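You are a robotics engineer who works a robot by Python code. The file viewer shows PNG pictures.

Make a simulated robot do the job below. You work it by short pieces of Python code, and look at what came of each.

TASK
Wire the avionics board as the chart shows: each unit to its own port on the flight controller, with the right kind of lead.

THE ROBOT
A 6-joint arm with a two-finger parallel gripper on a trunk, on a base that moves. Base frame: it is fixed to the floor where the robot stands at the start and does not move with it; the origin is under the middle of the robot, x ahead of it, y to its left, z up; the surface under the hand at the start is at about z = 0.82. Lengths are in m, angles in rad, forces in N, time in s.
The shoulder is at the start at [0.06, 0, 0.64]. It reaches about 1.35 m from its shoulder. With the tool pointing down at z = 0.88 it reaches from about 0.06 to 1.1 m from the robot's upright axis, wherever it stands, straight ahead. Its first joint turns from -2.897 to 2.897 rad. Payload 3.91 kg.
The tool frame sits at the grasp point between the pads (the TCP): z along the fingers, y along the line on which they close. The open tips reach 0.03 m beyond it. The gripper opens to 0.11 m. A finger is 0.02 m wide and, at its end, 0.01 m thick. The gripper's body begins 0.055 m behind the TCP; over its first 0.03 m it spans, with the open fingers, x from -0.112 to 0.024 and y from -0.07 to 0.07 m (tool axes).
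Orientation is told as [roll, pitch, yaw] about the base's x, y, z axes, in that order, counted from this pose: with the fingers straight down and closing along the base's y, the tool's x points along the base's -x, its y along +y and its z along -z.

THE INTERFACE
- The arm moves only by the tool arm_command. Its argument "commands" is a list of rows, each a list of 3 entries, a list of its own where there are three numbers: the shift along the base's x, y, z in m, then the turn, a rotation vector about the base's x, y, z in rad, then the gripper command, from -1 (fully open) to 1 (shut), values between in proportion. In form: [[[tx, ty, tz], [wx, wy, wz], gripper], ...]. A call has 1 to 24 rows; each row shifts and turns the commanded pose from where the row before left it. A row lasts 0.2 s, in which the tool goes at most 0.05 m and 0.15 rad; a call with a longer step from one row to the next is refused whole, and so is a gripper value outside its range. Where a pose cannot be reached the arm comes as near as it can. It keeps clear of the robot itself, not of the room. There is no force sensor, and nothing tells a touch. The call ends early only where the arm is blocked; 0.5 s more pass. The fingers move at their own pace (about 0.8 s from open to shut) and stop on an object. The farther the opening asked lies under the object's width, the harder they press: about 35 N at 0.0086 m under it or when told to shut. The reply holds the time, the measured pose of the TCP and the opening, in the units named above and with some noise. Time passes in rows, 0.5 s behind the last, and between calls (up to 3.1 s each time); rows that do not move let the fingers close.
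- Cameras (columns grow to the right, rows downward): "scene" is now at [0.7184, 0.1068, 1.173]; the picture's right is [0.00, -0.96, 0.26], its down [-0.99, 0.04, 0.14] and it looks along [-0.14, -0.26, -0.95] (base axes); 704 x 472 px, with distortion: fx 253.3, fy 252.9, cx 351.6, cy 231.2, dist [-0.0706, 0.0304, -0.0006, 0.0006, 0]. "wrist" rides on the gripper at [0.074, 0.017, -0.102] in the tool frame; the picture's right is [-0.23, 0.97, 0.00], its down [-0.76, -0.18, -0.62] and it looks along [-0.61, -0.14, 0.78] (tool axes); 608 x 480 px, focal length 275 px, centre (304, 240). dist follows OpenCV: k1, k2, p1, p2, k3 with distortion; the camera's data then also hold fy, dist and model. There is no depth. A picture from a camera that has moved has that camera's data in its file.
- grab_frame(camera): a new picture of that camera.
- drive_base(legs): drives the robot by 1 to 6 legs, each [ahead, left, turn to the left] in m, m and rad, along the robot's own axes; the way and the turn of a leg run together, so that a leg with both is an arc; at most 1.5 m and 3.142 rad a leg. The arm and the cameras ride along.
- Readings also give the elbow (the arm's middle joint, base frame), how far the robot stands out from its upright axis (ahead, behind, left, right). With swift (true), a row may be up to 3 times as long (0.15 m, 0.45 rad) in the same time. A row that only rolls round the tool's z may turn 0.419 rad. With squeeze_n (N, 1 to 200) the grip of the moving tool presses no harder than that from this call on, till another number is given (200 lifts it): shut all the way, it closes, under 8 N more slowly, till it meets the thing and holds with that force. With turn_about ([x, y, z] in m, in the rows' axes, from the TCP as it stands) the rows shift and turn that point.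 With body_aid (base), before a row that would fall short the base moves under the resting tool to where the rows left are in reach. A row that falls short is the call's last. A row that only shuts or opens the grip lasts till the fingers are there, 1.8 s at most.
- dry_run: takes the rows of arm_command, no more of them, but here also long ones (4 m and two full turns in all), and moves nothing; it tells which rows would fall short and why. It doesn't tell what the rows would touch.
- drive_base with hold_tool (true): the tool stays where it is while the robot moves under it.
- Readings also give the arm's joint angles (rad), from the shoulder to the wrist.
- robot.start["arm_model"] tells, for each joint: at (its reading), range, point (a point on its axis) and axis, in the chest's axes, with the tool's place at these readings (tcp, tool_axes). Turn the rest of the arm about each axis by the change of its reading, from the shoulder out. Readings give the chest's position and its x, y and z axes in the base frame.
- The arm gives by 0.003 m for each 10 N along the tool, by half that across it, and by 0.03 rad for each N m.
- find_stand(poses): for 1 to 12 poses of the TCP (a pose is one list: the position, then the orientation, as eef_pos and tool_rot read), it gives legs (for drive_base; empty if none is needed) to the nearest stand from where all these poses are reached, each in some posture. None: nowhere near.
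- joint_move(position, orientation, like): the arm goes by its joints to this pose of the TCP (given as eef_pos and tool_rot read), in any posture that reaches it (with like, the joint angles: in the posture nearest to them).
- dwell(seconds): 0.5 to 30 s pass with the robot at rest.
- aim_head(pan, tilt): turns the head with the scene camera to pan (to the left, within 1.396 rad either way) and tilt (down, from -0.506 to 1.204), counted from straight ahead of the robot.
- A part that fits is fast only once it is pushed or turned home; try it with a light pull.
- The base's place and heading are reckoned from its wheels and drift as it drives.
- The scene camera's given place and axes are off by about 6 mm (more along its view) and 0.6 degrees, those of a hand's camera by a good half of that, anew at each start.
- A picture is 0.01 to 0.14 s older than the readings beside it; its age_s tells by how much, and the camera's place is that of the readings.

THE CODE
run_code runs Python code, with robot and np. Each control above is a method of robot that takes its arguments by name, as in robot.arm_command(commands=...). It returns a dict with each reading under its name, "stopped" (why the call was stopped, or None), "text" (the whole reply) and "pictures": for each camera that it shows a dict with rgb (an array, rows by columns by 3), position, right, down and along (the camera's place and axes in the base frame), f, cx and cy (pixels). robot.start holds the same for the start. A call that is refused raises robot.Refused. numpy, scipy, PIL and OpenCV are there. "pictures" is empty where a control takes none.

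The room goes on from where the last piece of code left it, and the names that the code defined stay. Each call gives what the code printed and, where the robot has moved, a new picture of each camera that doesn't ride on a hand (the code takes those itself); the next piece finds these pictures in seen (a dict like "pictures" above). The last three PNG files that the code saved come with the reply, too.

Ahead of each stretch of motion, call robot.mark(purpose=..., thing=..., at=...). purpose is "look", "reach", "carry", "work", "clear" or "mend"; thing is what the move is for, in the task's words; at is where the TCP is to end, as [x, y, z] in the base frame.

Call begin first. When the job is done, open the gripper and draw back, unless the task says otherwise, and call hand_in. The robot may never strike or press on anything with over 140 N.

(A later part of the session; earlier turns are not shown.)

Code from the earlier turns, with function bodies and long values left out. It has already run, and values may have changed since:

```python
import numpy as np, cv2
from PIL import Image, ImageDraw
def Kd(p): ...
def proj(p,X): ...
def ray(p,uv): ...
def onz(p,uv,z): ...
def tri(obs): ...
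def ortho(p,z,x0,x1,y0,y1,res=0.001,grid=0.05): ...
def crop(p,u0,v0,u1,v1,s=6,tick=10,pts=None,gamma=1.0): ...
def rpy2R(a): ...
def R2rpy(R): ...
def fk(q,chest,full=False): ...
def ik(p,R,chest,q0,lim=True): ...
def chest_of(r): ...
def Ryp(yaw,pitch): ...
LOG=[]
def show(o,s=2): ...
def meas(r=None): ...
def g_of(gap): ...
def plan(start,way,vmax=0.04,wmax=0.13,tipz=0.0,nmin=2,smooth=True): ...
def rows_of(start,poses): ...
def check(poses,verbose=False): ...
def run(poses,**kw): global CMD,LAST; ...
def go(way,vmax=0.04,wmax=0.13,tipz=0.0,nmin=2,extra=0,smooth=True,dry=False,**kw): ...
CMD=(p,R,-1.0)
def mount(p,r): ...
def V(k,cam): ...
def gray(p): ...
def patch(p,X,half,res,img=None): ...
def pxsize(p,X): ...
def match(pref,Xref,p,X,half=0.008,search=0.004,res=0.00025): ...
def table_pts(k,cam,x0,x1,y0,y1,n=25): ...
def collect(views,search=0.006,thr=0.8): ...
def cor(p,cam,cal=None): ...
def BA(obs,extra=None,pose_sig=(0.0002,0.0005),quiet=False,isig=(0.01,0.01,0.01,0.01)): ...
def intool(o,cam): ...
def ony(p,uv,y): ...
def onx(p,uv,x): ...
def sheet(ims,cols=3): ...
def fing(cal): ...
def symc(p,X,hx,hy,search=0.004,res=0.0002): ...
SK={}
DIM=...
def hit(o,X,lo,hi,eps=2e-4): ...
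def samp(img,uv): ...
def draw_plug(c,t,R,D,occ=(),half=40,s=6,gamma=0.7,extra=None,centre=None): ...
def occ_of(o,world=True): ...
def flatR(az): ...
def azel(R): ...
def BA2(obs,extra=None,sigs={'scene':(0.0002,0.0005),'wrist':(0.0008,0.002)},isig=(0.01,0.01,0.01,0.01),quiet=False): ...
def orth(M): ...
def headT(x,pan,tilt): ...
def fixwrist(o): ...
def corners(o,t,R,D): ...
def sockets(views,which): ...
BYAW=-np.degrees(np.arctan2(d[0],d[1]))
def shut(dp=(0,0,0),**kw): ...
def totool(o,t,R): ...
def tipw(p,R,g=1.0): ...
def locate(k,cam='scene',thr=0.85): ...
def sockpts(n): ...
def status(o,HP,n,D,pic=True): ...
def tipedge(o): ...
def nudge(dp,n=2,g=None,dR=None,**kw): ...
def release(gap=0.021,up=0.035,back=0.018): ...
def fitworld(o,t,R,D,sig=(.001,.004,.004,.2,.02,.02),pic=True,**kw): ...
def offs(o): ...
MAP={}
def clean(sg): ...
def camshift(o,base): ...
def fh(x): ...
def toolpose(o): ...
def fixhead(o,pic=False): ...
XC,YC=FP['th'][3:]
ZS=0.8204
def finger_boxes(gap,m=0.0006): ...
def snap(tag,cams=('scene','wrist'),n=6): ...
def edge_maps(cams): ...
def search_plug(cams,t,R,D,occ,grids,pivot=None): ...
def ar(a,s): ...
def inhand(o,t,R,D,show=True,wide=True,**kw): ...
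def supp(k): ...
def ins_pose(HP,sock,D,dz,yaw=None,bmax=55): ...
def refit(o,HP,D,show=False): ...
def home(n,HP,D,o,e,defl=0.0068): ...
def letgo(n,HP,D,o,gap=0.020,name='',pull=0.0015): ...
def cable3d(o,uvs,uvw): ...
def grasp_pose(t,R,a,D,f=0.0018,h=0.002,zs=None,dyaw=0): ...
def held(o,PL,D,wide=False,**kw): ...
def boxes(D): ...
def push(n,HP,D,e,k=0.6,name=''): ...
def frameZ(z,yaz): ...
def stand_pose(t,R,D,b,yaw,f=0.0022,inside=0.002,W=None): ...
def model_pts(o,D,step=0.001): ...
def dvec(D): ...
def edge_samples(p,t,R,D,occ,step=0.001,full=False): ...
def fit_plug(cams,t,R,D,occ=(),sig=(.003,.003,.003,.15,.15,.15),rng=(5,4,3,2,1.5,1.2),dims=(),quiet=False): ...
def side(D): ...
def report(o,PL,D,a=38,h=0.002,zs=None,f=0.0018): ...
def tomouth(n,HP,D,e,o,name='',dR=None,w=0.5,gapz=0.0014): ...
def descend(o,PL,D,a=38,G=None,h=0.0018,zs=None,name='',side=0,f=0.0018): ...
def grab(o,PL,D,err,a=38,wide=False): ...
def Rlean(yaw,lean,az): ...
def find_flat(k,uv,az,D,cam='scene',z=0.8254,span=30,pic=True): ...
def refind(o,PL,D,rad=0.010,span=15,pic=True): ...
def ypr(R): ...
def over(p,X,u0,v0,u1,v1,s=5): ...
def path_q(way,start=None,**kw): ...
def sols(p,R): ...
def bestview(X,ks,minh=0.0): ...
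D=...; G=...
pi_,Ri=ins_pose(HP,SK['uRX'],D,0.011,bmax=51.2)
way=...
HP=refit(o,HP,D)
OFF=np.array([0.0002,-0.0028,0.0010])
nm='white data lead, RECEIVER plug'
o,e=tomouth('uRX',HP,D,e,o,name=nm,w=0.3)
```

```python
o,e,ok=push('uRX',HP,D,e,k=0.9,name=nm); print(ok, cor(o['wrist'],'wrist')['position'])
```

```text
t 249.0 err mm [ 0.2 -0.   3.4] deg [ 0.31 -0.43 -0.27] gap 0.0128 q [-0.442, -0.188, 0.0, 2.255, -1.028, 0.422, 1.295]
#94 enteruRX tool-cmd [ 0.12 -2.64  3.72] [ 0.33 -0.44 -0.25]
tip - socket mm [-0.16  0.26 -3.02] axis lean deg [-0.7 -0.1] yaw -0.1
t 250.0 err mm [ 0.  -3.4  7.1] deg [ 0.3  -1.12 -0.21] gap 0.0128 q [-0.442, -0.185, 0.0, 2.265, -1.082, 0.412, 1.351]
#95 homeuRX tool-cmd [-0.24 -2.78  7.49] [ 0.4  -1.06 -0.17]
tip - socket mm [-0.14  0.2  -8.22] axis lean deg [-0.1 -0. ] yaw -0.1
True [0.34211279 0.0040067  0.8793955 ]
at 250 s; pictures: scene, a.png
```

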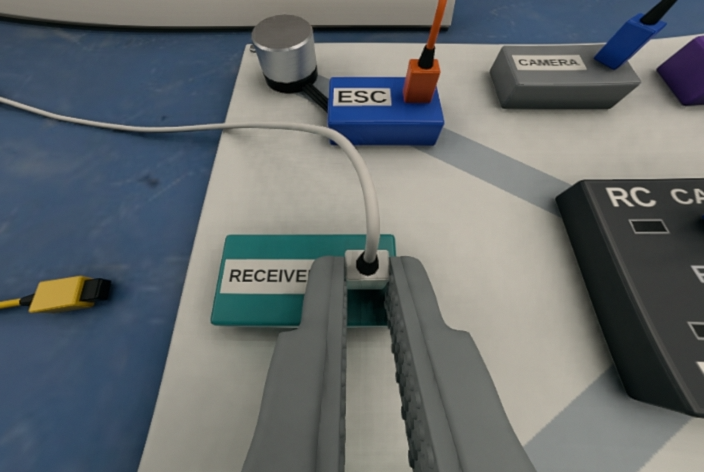

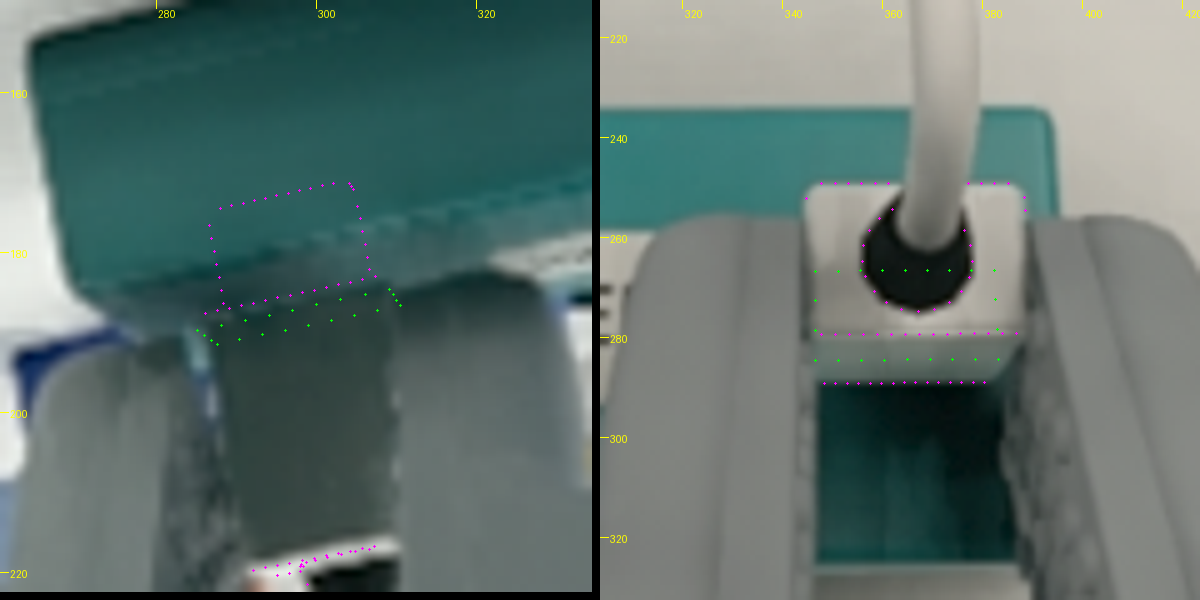

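```python
print(tri([(V(92,'scene'),(18,120)),(V(92,'wrist'),(584,105))]))
print(onz(V(92,'scene'),[(18,120),(60,137),(110,147)],0.8245))
sheet([crop(V(92,'scene'),0,85,70,150,s=8),crop(V(92,'wrist'),545,75,608,135,s=8),crop(V(95,'wrist'),545,75,608,135,s=8)],3).save('a.png')
```

```text
(array([0.62321819, 0.2232945 , 0.82662394]), [array([-0.4 , -0.09]), array([-0.17, -0.07])])
[[0.62536653 0.22666726 0.8245    ]
 [0.6104828  0.19366471 0.8245    ]
 [0.60117404 0.15542231 0.8245    ]]
at 250 s; pictures: a.png
```

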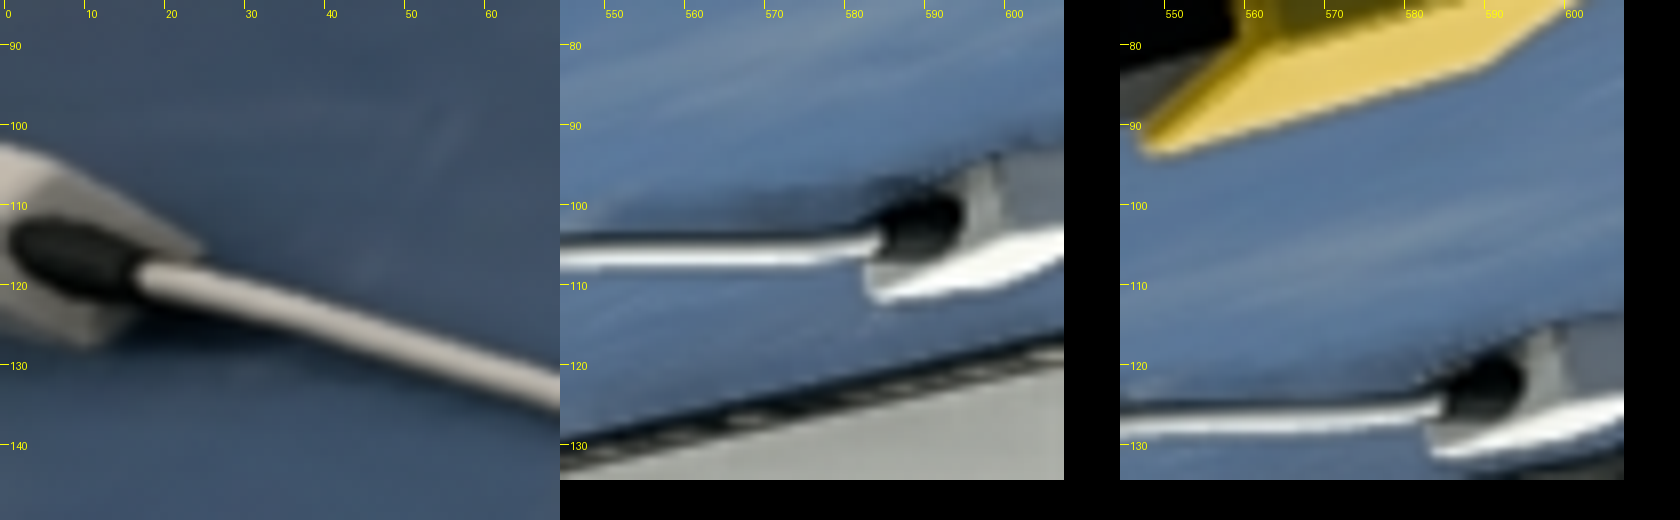

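```python
out=letgo('uRX',HP,D,o,gap=0.021,name=nm)
if out is not None:
    PL=(np.array([0.633,0.248,0.8253]),flatR(68)); pg,Rg=grasp_pose(*PL,38,D); nm='white data lead, RC plug'
    robot.mark(purpose='reach',thing=nm,at=[float(v) for v in pg])
    go([out,tipw([0.485,0.06,0.955],Ryp(-28,-25),G),tipw([0.57,0.19,0.94],Ryp(-82,14),G),(pg+[0,0,0.042]-OFF,Rg,G)],tipz=0.03,extra=1)
    o=snap('hoverW2b'); PL=refind(o,PL,D,span=21)
```

```text
t 250.8 err mm [ 0.  -2.   0.7] deg [ 0.5   0.02 -0.04] gap 0.0128 q [-0.438, -0.185, 0.0, 2.258, -1.021, 0.415, 1.288]
#96 pulluRX tool-cmd [ 0.32 -2.84  0.06] [ 0.44 -0.   -0.1 ]
tip - socket mm [-0.24  0.19 -8.14] axis lean deg [-1.1  0. ] yaw 0.0
t 251.5 err mm [ 0.1 -1.3  1.4] deg [ 0.4   0.14 -0.01] gap 0.0206 q [-0.438, -0.185, 0.0, 2.257, -1.014, 0.419, 1.281]
rows 23 margin [2.3  1.24 0.31 1.85 0.65 0.95] maxstep [0.03 0.05 0.09 0.14 0.15 0.1 ] end [-0.43  0.27  0.    1.65  0.62  0.8   2.05]
t 256.6 err mm [ 0.2 -0.7 -0.6] deg [-0.09  0.57 -0.08] gap 0.0239 q [-0.433, 0.265, 0.0, 1.651, 0.616, 0.81, 2.063]
#97 hoverW2b tool-cmd [ 0.92 -0.94  0.36] [-0.15  0.59 -0.18]
fit n [122, 117] rms 0.35 move [-0.3 -0.1 -0.3] [-0.8 -0.7 -1. ] sd [0.08 0.06 0.08] [0.2 0.3 0.5] 
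plug [632.  248.6 825. ] [73.2 -0.7  1. ]
at 257 s; pictures: scene, a.png
```

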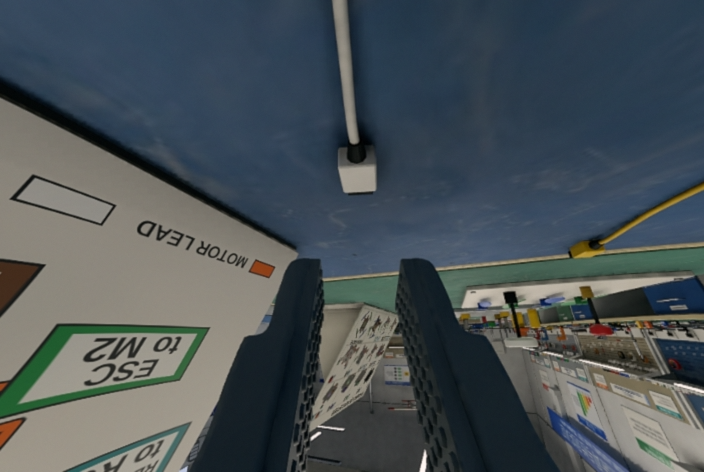

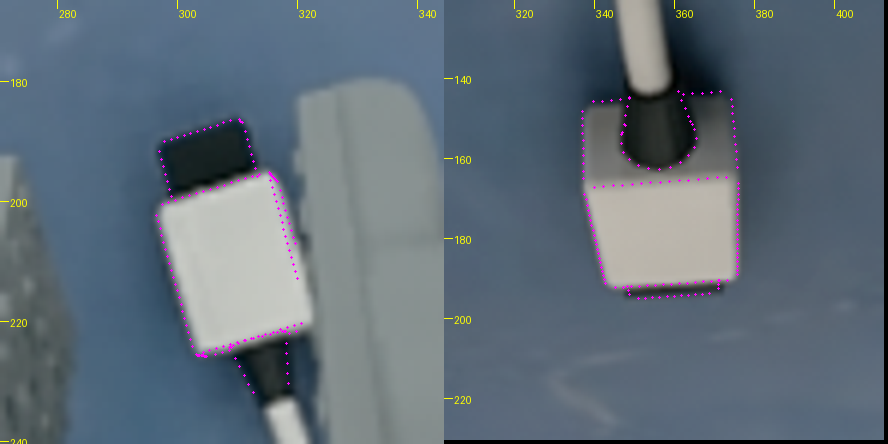

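```python
PL=(PL[0]+[0,0,0.0003],flatR(azel(PL[1])[0]))
o,PL,err=descend(o,PL,D,a=38,name=nm,f=0.002)
if np.abs(err).max()<0.003: o,HP=grab(o,PL,D,err)
```

```text
rows 5 margin [2.43 1.73 0.88 2.17 1.19 0.94] maxstep [0.   0.01 0.01 0.02 0.01 0.06] end [-0.42  0.3   0.    1.68  0.69  0.81  1.89]
t 257.9 err mm [-0.5 -0.2  0.3] deg [-0.08  0.55 -0.36] gap 0.0239 q [-0.421, 0.297, 0.0, 1.686, 0.691, 0.812, 1.901]
#98 down tool-cmd [-0.19 -1.04  0.55] [-0.05  0.52 -0.36]
fit n [123, 92] rms 0.31 move [-0.   0.1 -0. ] [-0.6  0.3 -1.1] sd [0.06 0.06 0.06] [0.2 0.2 0.4] 
plug [632.1 248.6 825.3] [72.6  0.3  1.1]
c1: s 1.3 depth 8.3 side -0.9 | c2 behind front 1.2 | z of c1 821.7
off [-0.6  1.  -0.5] yaw off 0.2
t 258.6 err mm [ 0.  -1.3 -0.1] deg [-0.06  0.63 -0.29] gap 0.0127 q [-0.419, 0.297, 0.0, 1.686, 0.689, 0.815, 1.902]
#99 shut tool-cmd [-0.33 -1.35  0.75] [-0.11  0.59 -0.36]
expected angle 52.6 [ 6.4  0.  37.4]
fit n [59, 47] rms 0.32 move [ 0.2  0.3 -0.2] [-0.1  0.1 -0.2] sd [0.06 0.08 0.07] [0.3 0.2 0.4] 
in hand [ 6.39  0.27 37.18] angle 52.7 side tilt 0.1 twist -0.2 tip [12.36  0.28 41.73]
c1: s 0.4 depth 8.3 side 0.1 | c2 behind front 2.0 | z of c1 821.9
at 259 s; pictures: scene, a.png
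```

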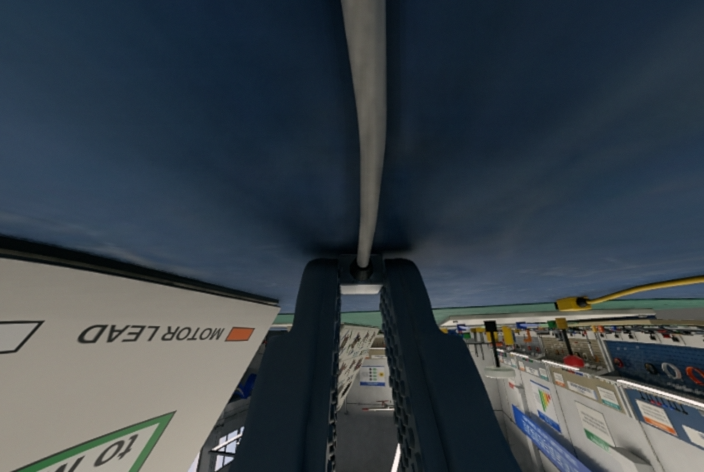

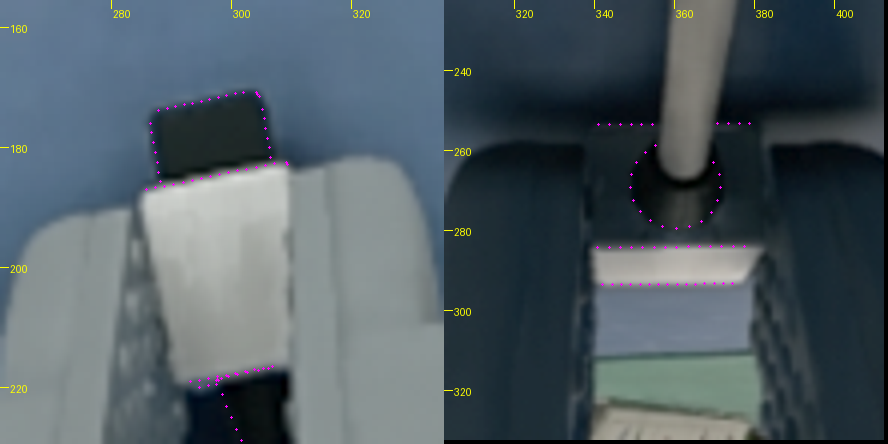

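```python
pi_,Ri=ins_pose(HP,SK['RC'],D,0.012); p0=CMD[0]
way=[(p0+[-0.002,-0.005,0.028],CMD[1],1.0),tipw([0.555,0.13,1.01],Ryp(-72,5)),tipw([0.475,0.005,1.085],Ryp(-28,-24)),tipw([0.485,-0.11,1.0],Ryp(-3,-44)),(pi_-OFF+[-0.004,0,0.035],Ryp(BYAW,-51),1.0),(pi_-OFF,Ri,1.0)]
robot.mark(purpose='carry',thing=nm,at=[float(v) for v in ins_pose(HP,SK['RC'],D,0)[0]])
go(way,tipz=0.03,vmax=0.03,extra=1)
o=snap('hoverRC'); HP=refit(o,HP,D); e=status(o,HP,'RC',D); Image.fromarray(o['wrist']['rgb']).save('w.png')
```

```text
rows 27 margin [2.37 1.17 0.29 2.17 0.46 1.06] maxstep [0.05 0.05 0.08 0.13 0.15 0.13] end [-0.16 -0.23  0.    2.27 -0.66  0.24  0.76]
t 265.3 err mm [ 1.4 -0.1  1.7] deg [ 0.07  0.07 -0.29] gap 0.0127 q [-0.166, -0.236, 0.0, 2.267, -0.661, 0.253, 0.766]
#100 hoverRC tool-cmd [ 0.83 -1.44  2.17] [ 0.05  0.14 -0.34]
fit n [50, 47] rms 0.34 move [ 0.2  0.1 -0.2] [-0.1  0.5 -0.2] sd [0.07 0.07 0.08] [0.2 0.3 0.4] 
in hand [ 6.36  0.4  36.87] angle 53.2 tip [12.36  0.42 41.36]
tip - socket mm [ 0.25  1.4  13.33] axis lean deg [-0.7  0.2] yaw 0.1
at 265 s; pictures: scene, a.png, w.png
```

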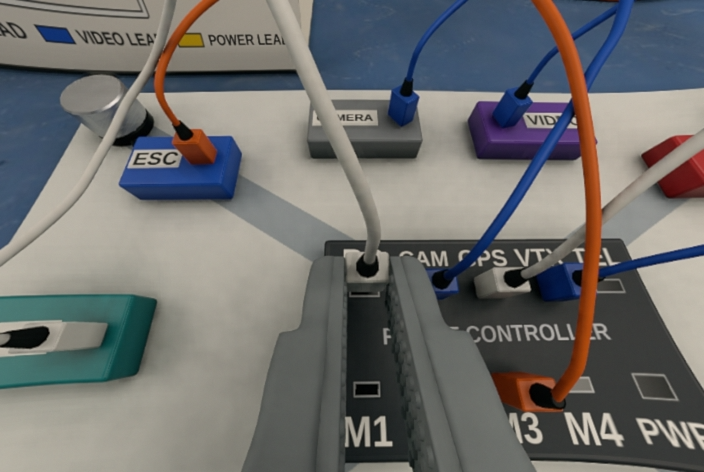

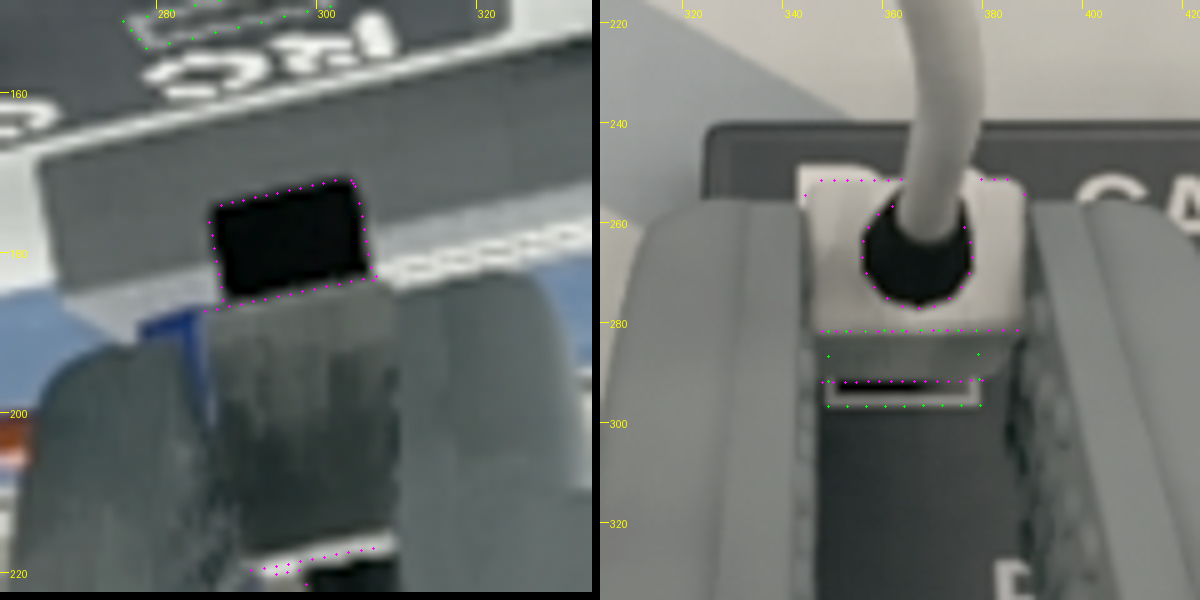

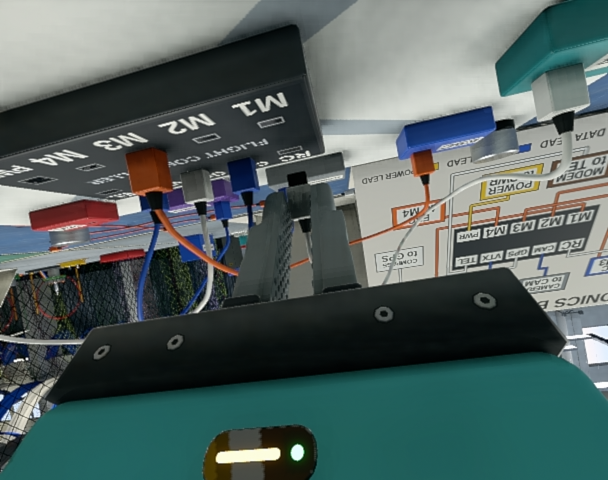

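```python
o,e=tomouth('RC',HP,D,e,o,name=nm,w=0.3)
ok=False
if abs(e[:2]).max()<0.0011 and e[2]>0.0003: o,e,ok=push('RC',HP,D,e,k=0.8,name=nm)
print(ok)
```

```text
t 266.4 err mm [-0.3 -1.3  2.2] deg [ 0.07 -0.16 -0.23] gap 0.0127 q [-0.162, -0.229, 0.0, 2.288, -0.745, 0.225, 0.85]
#101 mouthRC tool-cmd [ 0.19 -2.45  2.09] [ 0.05 -0.28 -0.34]
tip - socket mm [-0.2  -0.61  1.86] axis lean deg [-0.2  0.2] yaw 0.1
t 267.4 err mm [-0.8 -0.8  4.9] deg [-0.08 -0.73 -0.3 ] gap 0.0127 q [-0.164, -0.225, 0.0, 2.297, -0.822, 0.213, 0.927]
#102 enterRC tool-cmd [-0.35 -2.    4.8 ] [ 0.01 -0.73 -0.31]
tip - socket mm [-0.3   0.32 -2.89] axis lean deg [0.2 0.2] yaw 0.2
t 268.5 err mm [-2.1 -1.2  7.6] deg [ 0.12 -1.08 -0.26] gap 0.0127 q [-0.164, -0.22, 0.0, 2.307, -0.899, 0.195, 1.004]
#103 homeRC tool-cmd [-0.58 -2.11  7.85] [ 0.09 -1.21 -0.24]
tip - socket mm [-0.24  0.29 -7.93] axis lean deg [0.7 0.3] yaw 0.2
True
at 269 s; pictures: scene, a.png
```

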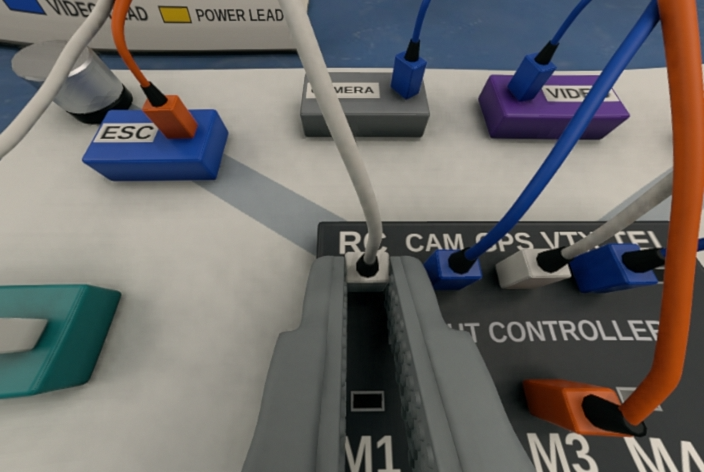

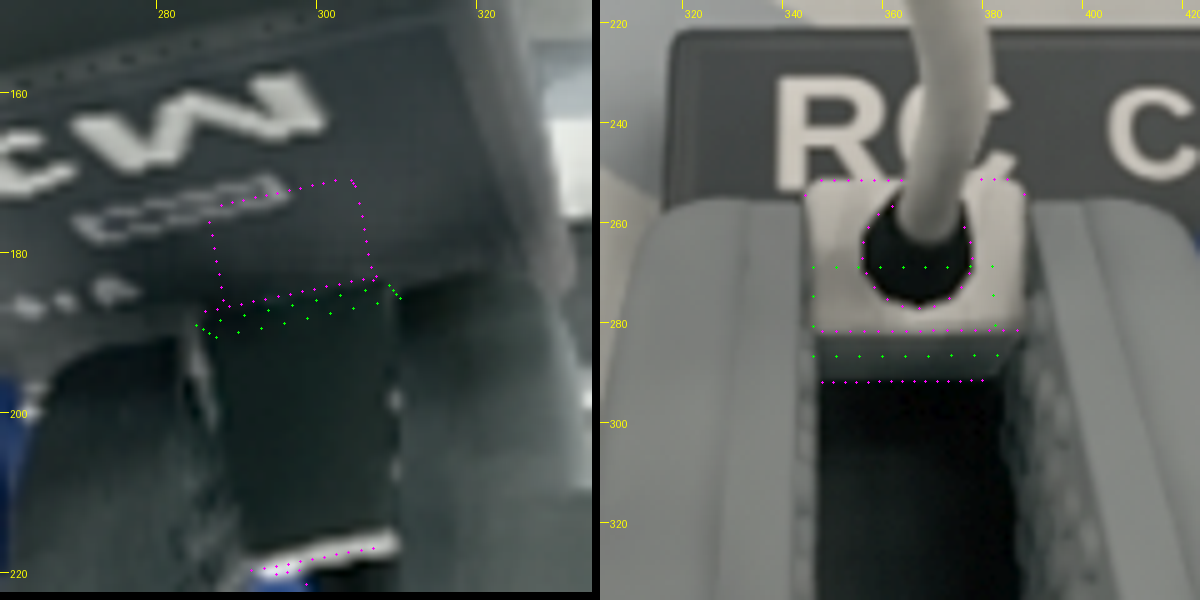

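```python
out=letgo('RC',HP,D,o,gap=0.019,name=nm)
def grasp_pose(t,R,a,D,f=0.0018,h=0.002,zs=None,dyaw=0):
    "upper pad corner f behind the plug's front face, lower corner h above the surface; a>0 head low, a<0 wrist camera low"
    az=np.degrees(np.arctan2(R[1,2],R[0,2])); d=np.array([np.cos(np.radians(az)),np.sin(np.radians(az)),0])
    Rt=Ryp(az+(180 if a>0 else 0)+dyaw,a); c=t-d*(f+0.0194*np.cos(np.radians(a))); c[2]=(ZS if zs is None else zs)+h
    return c-Rt@np.array([-np.sign(a)*0.0097+XC,0.0001,0.0293]),Rt
def corners(o,t,R,D):
    tt,Rt=toolpose(o); c=np.array([[XC-0.0097,YC,0.0293],[XC+0.0097,YC,0.0293]])@Rt.T+tt; l=(c-t)@R
    if l[0,2]>l[1,2]: c=c[::-1]; l=l[::-1]
    up=np.sign(-(R[:,0]@Rt[:,2])); print('c1: s %.1f depth %.1f side %.1f | c2 behind front %.1f | z of c1 %.1f'%((l[0,2]+D['L'])*1e3,(D['H']/2-up*l[0,0])*1e3,l[0,1]*1e3,-l[1,2]*1e3,c[0,2]*1e3))
if out is not None:
    D=DIM['motor']; PL=(MAP['Bleft'][0].copy(),flatR(80.5)); PL[0][2]=0.8254; pg,Rg=grasp_pose(*PL,-52,D); nm='orange motor lead for the red ESC'
    robot.mark(purpose='reach',thing=nm,at=[float(v) for v in pg])
    go([out,tipw([0.455,-0.15,0.97],Ryp(0,-48),G),tipw([0.49,-0.21,1.07],Ryp(6,-42),G),tipw([0.58,-0.28,1.085],Ryp(18,-35),G)],tipz=0.03,extra=1)
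    o=snap('overRED',n=4); show(o,2)
```

```text
t 269.3 err mm [-1.6 -1.1 -0.2] deg [-0.   -0.1  -0.27] gap 0.0127 q [-0.164, -0.222, 0.0, 2.3, -0.813, 0.213, 0.92]
#104 pullRC tool-cmd [-0.06 -2.01  0.02] [-0.01 -0.2  -0.35]
tip - socket mm [-0.34  0.28 -7.87] axis lean deg [-0.3  0.2] yaw 0.1
t 270.0 err mm [-1.7 -0.5  1.6] deg [ 0.55 -0.11 -0.28] gap 0.0186 q [-0.162, -0.222, 0.0, 2.299, -0.78, 0.211, 0.892]
rows 12 margin [2.64 1.1  0.27 2.08 0.96 2.11] maxstep [0.08 0.07 0.09 0.18 0.11 0.19] end [ 0.22 -0.07  0.    1.65  0.34  1.05 -0.62]
t 273.5 err mm [-2.5 -2.7  0.1] deg [ 0.03  0.06 -0.32] gap 0.0237 q [0.227, -0.077, 0.0, 1.649, 0.342, 1.051, -0.62]
#105 overRED tool-cmd [-1.1  -3.9   1.06] [ 0.14  0.03 -0.31]
at 274 s; pictures: scene, s.png, w.png
```

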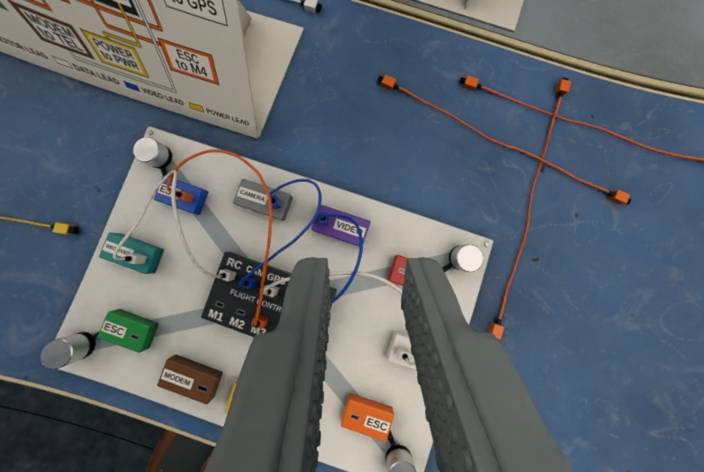

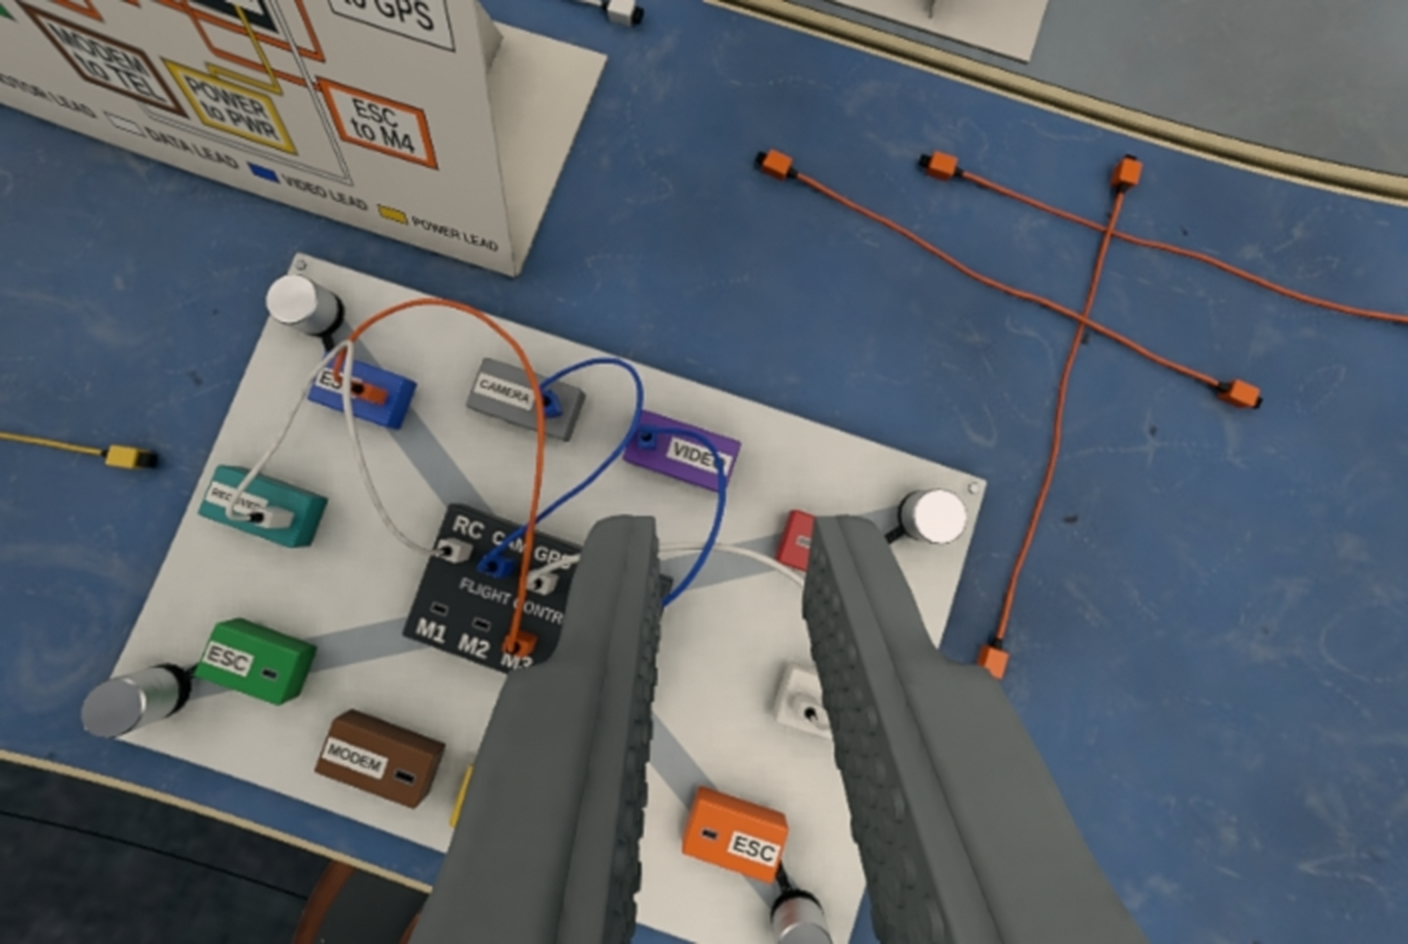

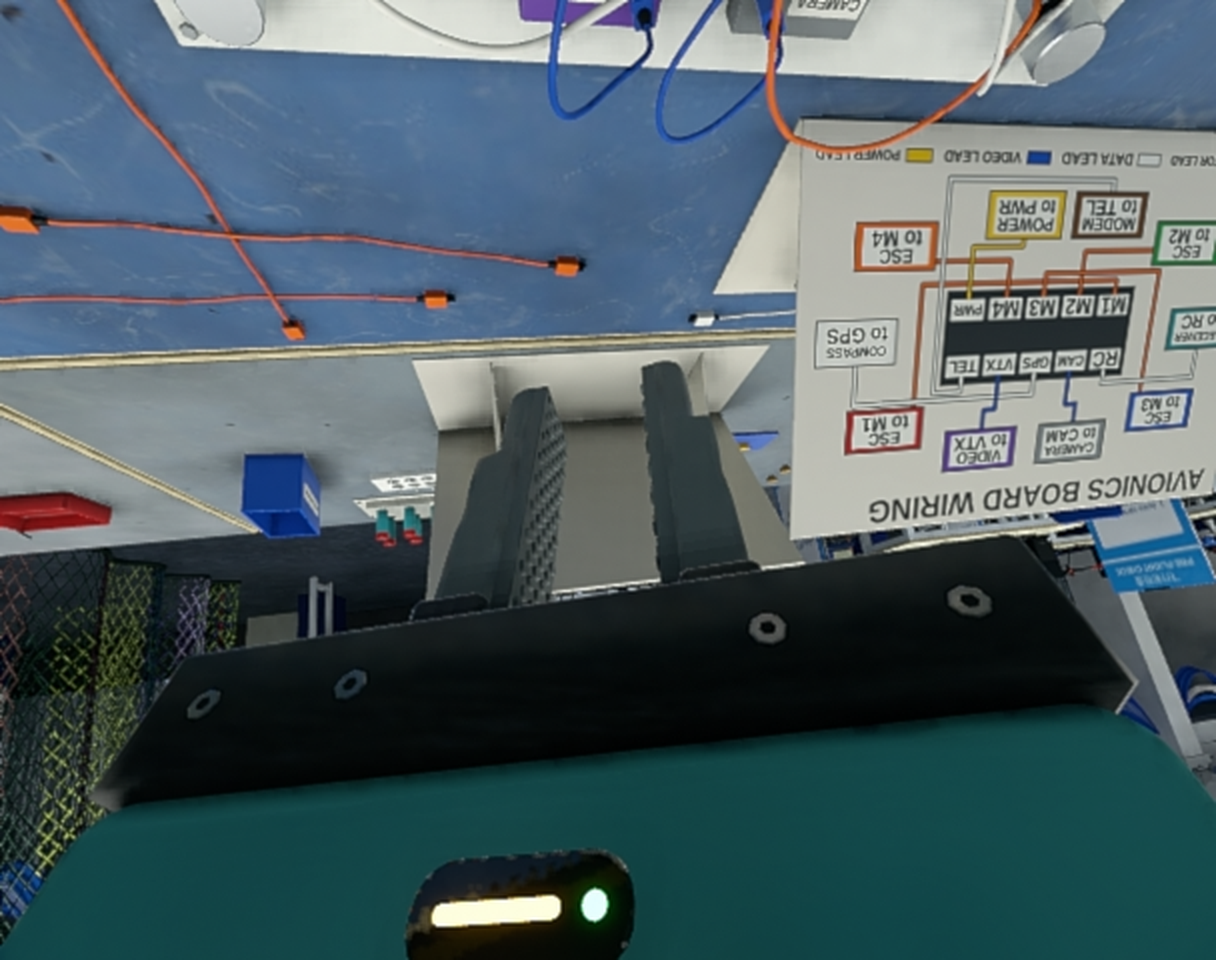

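```python
print('VTX',cable3d(o,[(330,216),(345,217),(358,228),(362,245),(357,272),(345,292)],[(323,10),(326,25),(310,40),(290,58),(280,55),(276,30),(277,0)]).round(3))
print('white',cable3d(o,[(332,274),(355,273),(378,278),(398,289)],[(312,0),(290,13),(255,23),(220,18),(190,0)]).round(3))
print('M3',cable3d(o,[(180,168),(215,151),(248,162),(268,195),(269,235),(263,275)],[(518,0),(505,28),(470,57),(420,74),(395,68),(385,40),(387,0)]).round(3))
print('CAM',cable3d(o,[(290,183),(310,180),(320,195),(315,220),(298,241)],[(390,25),(365,55),(340,70),(330,60),(337,30),(360,0)]).round(3))
PL=find_flat(105,'scene' and (387,82),80.5,D); PL=(PL[0],flatR(azel(PL[1])[0])); pg,Rg=grasp_pose(*PL,-52,D)
go([tipw([0.76,-0.27,1.03],Ryp(55,-42),G),(pg+[0,0,0.04]-OFF,Rg,G)],tipz=0.03,extra=1)
o=snap('hoverB'); PL=refind(o,PL,D,rad=0.006,span=9); Image.fromarray(o['wrist']['rgb']).save('w.png')
```

```text
VTX [[ 0.617 -0.244  0.906  0.213]
 [ 0.619 -0.26   0.922  0.157]
 [ 0.616 -0.276  0.888  0.115]
 [ 0.595 -0.283  0.958  3.725]
 [ 0.574 -0.285  0.983  1.022]
 [ 0.56  -0.281  1.002  0.416]]
white [[ 0.564 -0.267  0.953  0.088]
 [ 0.571 -0.285  0.954  0.145]
 [ 0.573 -0.305  0.956  0.388]
 [ 0.569 -0.324  0.956  0.524]]
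M3 [[ 0.617 -0.071  0.911  0.251]
 [ 0.648 -0.098  0.905  0.43 ]
 [ 0.645 -0.143  0.914  0.343]
 [ 0.617 -0.176  0.915  0.216]
 [ 0.579 -0.199  0.939  0.144]
 [ 0.553 -0.224  1.     0.485]]
CAM [[ 0.639 -0.19   0.902  0.279]
 [ 0.647 -0.212  0.911  0.163]
 [ 0.634 -0.228  0.914  1.089]
 [ 0.604 -0.238  0.952  0.159]
 [ 0.582 -0.225  0.93   0.177]]
fit n [139] rms 0.21 move [-0.   0.1 -0.4] [ 0.4  0.  -0.1] sd [0.3  0.32 0.21] [1.1 0.6 0.6] 
found [ 845.8 -244.   825.4] [80.9  0.   0.1] 0.79
rows 13 margin [2.6  1.39 0.92 1.96 0.51 1.2 ] maxstep [0.01 0.07 0.06 0.08 0.06 0.14] end [ 0.25  0.63  0.    1.16  0.91  1.5  -1.8 ]
t 276.4 err mm [ 0.7 -2.1  1.2] deg [ 0.21  0.04 -0.31] gap 0.0237 q [0.257, 0.621, 0.0, 1.171, 0.908, 1.499, -1.799]
#106 hoverB tool-cmd [ 2.13 -3.85  1.65] [ 0.16  0.11 -0.29]
fit n [121, 88] rms 0.34 move [-0.3  0.4  0.4] [-0.2  0.7 -1.7] sd [0.07 0.06 0.06] [0.2 0.3 0.5] 
plug [ 845.8 -244.   825.1] [80.7  0.7  1.7]
at 276 s; pictures: scene, b.png, a.png, w.png
```

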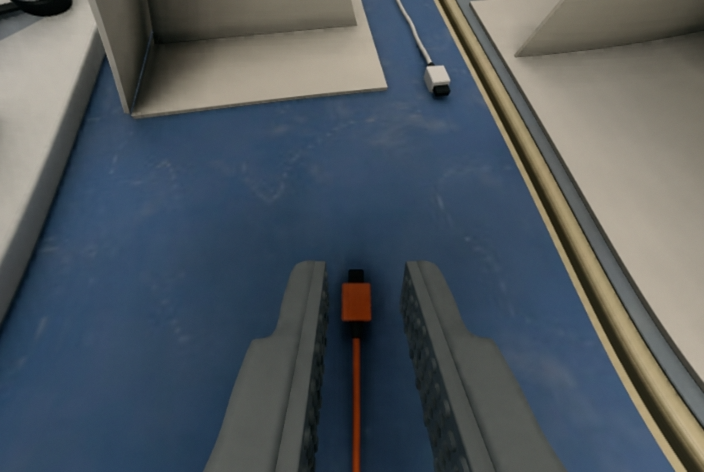

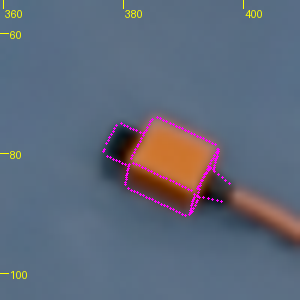

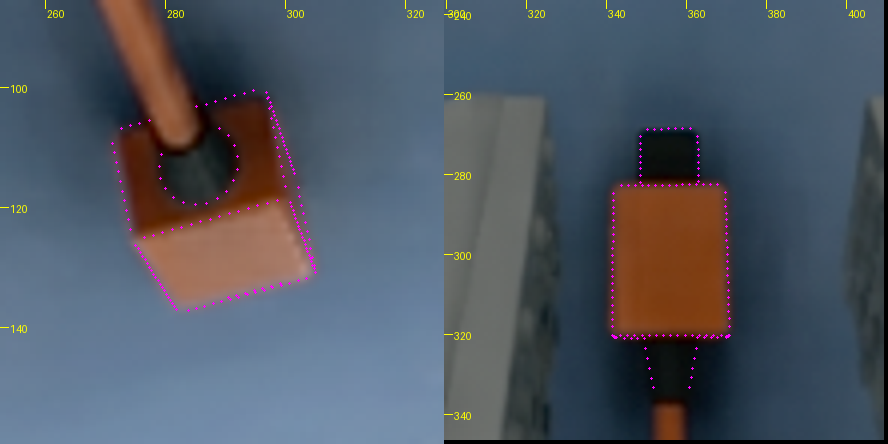

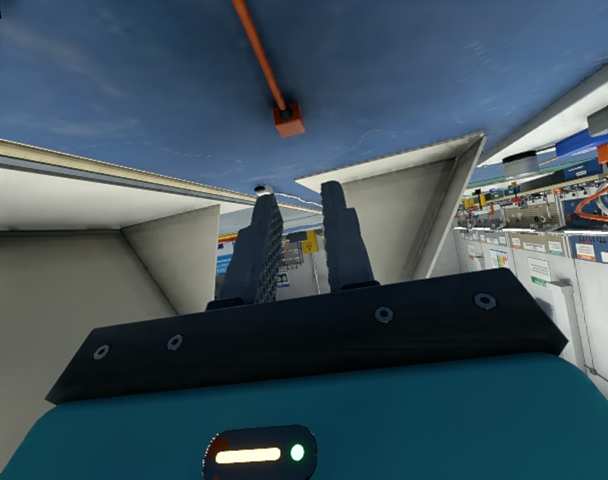

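```python
PL=(PL[0]+[0,0,0.0002],flatR(azel(PL[1])[0]))
o,PL,err=descend(o,PL,D,a=-52,name=nm,f=0.002)
if np.abs(err).max()<0.003: o,HP=grab(o,PL,D,err)
```

```text
rows 4 margin [2.61 1.43 1.14 1.95 0.51 1.15] maxstep [0.01 0.   0.02 0.   0.01 0.02] end [ 0.25  0.63  0.    1.23  0.91  1.45 -1.85]
t 277.6 err mm [-0.6 -0.1  1.2] deg [ 0.11  0.16 -0.15] gap 0.0237 q [0.255, 0.628, 0.0, 1.23, 0.915, 1.457, -1.85]
#107 down tool-cmd [ 0.57 -1.52  2.65] [ 0.2   0.17 -0.14]
fit n [95, 97] rms 0.3 move [-0.1 -0.1  0. ] [-0.5  0.1 -1. ] sd [0.08 0.05 0.04] [0.2 0.3 0.5] 
plug [ 845.7 -244.   825.2] [80.2  0.1  1. ]
c1: s 5.6 depth 6.1 side -0.8 | c2 behind front 0.4 | z of c1 823.9
off [-0.   1.6  1.6] yaw off -0.3
t 278.3 err mm [-0.  -0.1  2.3] deg [ 0.18  0.22 -0.05] gap 0.0129 q [0.257, 0.632, 0.0, 1.227, 0.915, 1.461, -1.852]
#108 shut tool-cmd [ 1.2  -1.73  2.66] [ 0.29  0.24 -0.11]
expected angle -37.9 [-0.5  0.  38.5]
fit n [63, 59] rms 0.3 move [ 0.1 -0.5  0. ] [-0.4  0.4  0.4] sd [0.09 0.05 0.05] [0.2 0.3 0.7] 
in hand [-0.24  0.45 37.57] angle -38.3 side tilt -0.4 twist -0.4 tip [-5.14  0.39 43.77]
c1: s 5.2 depth 7.6 side 0.2 | c2 behind front 0.7 | z of c1 822.6
at 278 s; pictures: scene, a.png
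```

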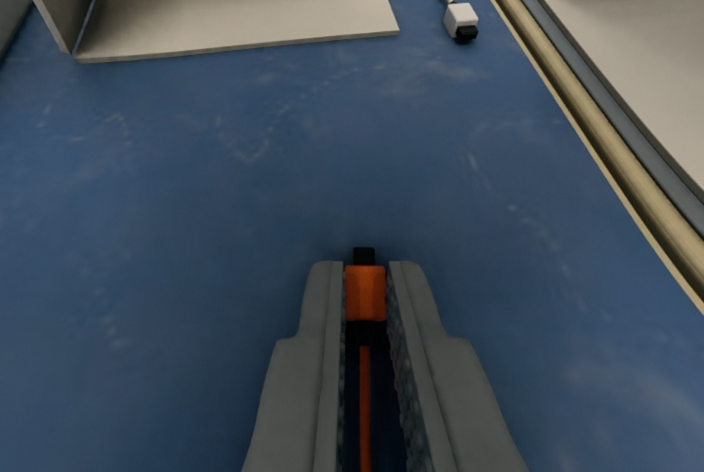

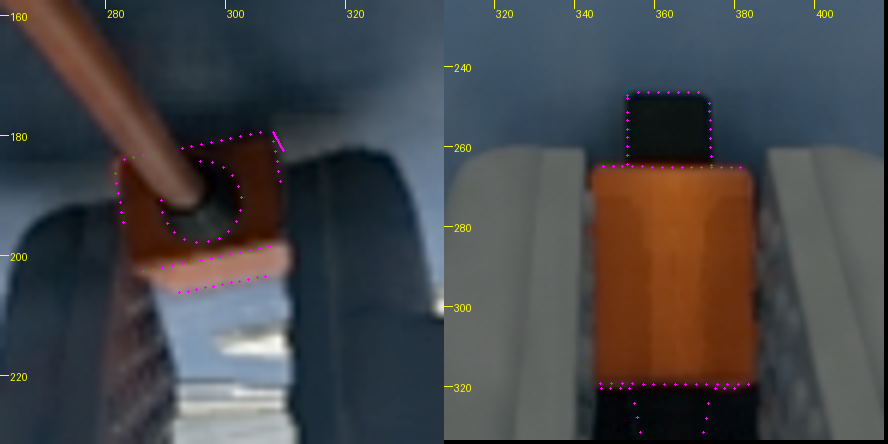

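```python
pi_,Ri=ins_pose(HP,SK['uRED'],D,0.010); p0=CMD[0]; print(ypr(Ri))
way=[(p0+[-0.002,-0.005,0.028],CMD[1],1.0),tipw([0.795,-0.315,0.925],Ryp(58,-22)),tipw([0.69,-0.36,0.935],Ryp(24,14)),tipw([0.603,-0.349,0.895],Ryp(2,33)),(pi_-OFF,Ri,1.0)]
robot.mark(purpose='carry',thing=nm,at=[float(v) for v in ins_pose(HP,SK['uRED'],D,0)[0]])
go(way,tipz=0.03,vmax=0.03,extra=1)
o=snap('hoverRED'); HP=refit(o,HP,D); e=status(o,HP,'uRED',D); Image.fromarray(o['wrist']['rgb']).save('w.png')
```

```text
(np.float64(-0.9), np.float64(38.3))
rows 20 margin [2.61 1.43 1.15 1.95 0.04 1.15] maxstep [0.01 0.04 0.05 0.11 0.07 0.12] end [ 0.18  0.43  0.    1.4  -0.1   1.97 -0.16]
t 282.8 err mm [ 1.  -1.2 -0.6] deg [-0.27 -0.13 -0.11] gap 0.0128 q [0.178, 0.433, 0.0, 1.4, -0.106, 1.965, -0.159]
#109 hoverRED tool-cmd [ 2.06 -2.28 -0.46] [-0.29 -0.09 -0.13]
fit n [64, 55] rms 0.37 move [ 0.1  0.2 -0.6] [ 0.1  0.6 -0.2] sd [0.1  0.05 0.05] [0.2 0.4 0.5] 
in hand [ 0.06  0.29 36.99] angle -38.9 tip [-4.91  0.26 43.14]
tip - socket mm [2.13 0.23 9.14] axis lean deg [ 0.7 -0.6] yaw -0.3
at 283 s; pictures: scene, a.png, w.png
```

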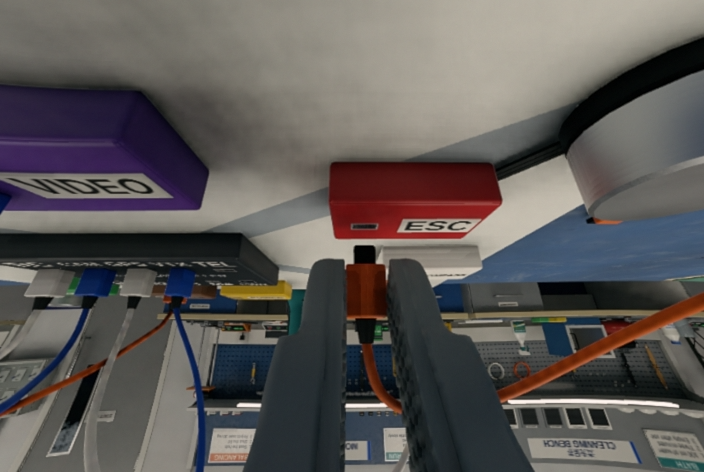

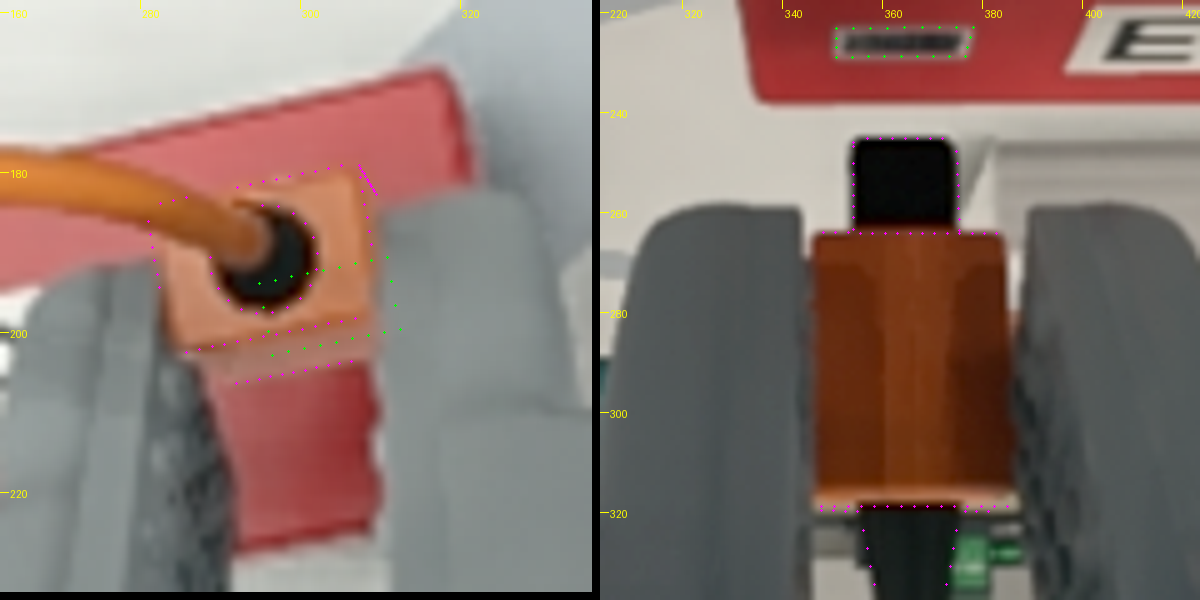

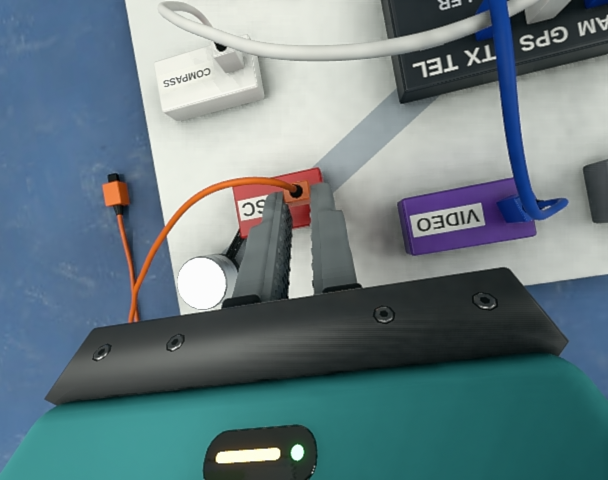

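```python
nm='orange motor lead, red ESC plug'
o,e=tomouth('uRED',HP,D,e,o,name=nm,w=0.3)
```

```text
t 283.7 err mm [ 0.5 -0.5 -0.6] deg [-0.23 -0.07 -0.09] gap 0.0128 q [0.178, 0.431, 0.0, 1.415, -0.106, 1.95, -0.157]
#110 mouthuRED tool-cmd [ 1.33 -2.23  0.17] [-0.29 -0.13 -0.1 ]
tip - socket mm [-0.15  0.19  1.58] axis lean deg [ 0.8 -0.6] yaw -0.3
at 284 s; pictures: scene, a.png
```

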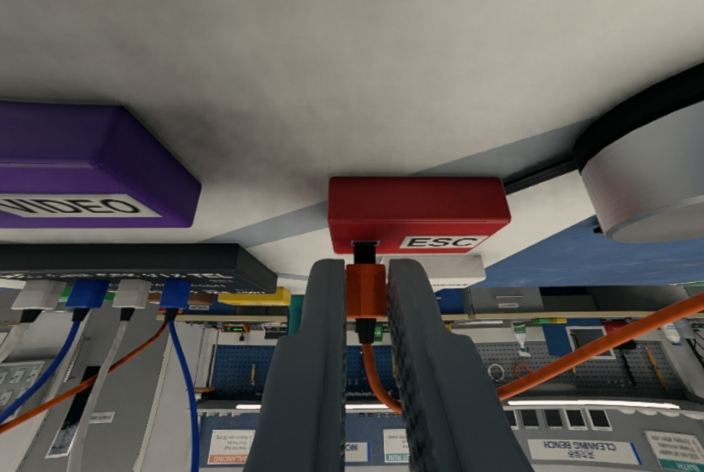

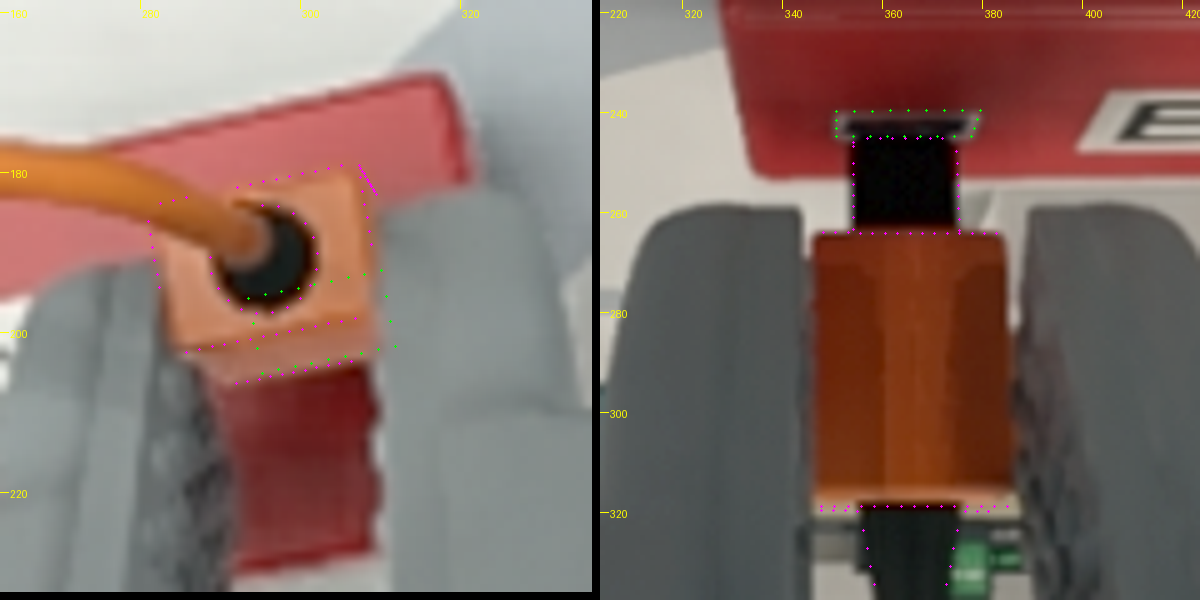

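```python
o,e,ok=push('uRED',HP,D,e,k=0.5,name=nm); print(ok)
tt,Rt=toolpose(o); print('pad corners z',(np.array([[XC-0.0097,YC,0.0293],[XC+0.0097,YC,0.0293]])@Rt.T+tt)[:,2])
```

```text
t 284.6 err mm [ 0.5 -1.   2.9] deg [-0.23 -0.07 -0.09] gap 0.0128 q [0.178, 0.433, 0.0, 1.419, -0.106, 1.943, -0.157]
#111 enteruRED tool-cmd [ 1.66 -2.33  3.26] [-0.29 -0.12 -0.1 ]
tip - socket mm [ 0.25 -0.01 -2.7 ] axis lean deg [ 0.8 -0.6] yaw -0.3
t 285.5 err mm [ 1.1 -1.5  8.7] deg [-0.22  0.39 -0.09] gap 0.0128 q [0.178, 0.44, 0.0, 1.422, -0.106, 1.943, -0.157]
#112 homeuRED tool-cmd [ 1.93 -2.32  8.19] [-0.25  0.31 -0.12]
tip - socket mm [ 0.24  0.04 -7.64] axis lean deg [ 0.3 -0.5] yaw -0.3
True
pad corners z [0.85097927 0.86308126]
at 285 s; pictures: scene, a.png
```

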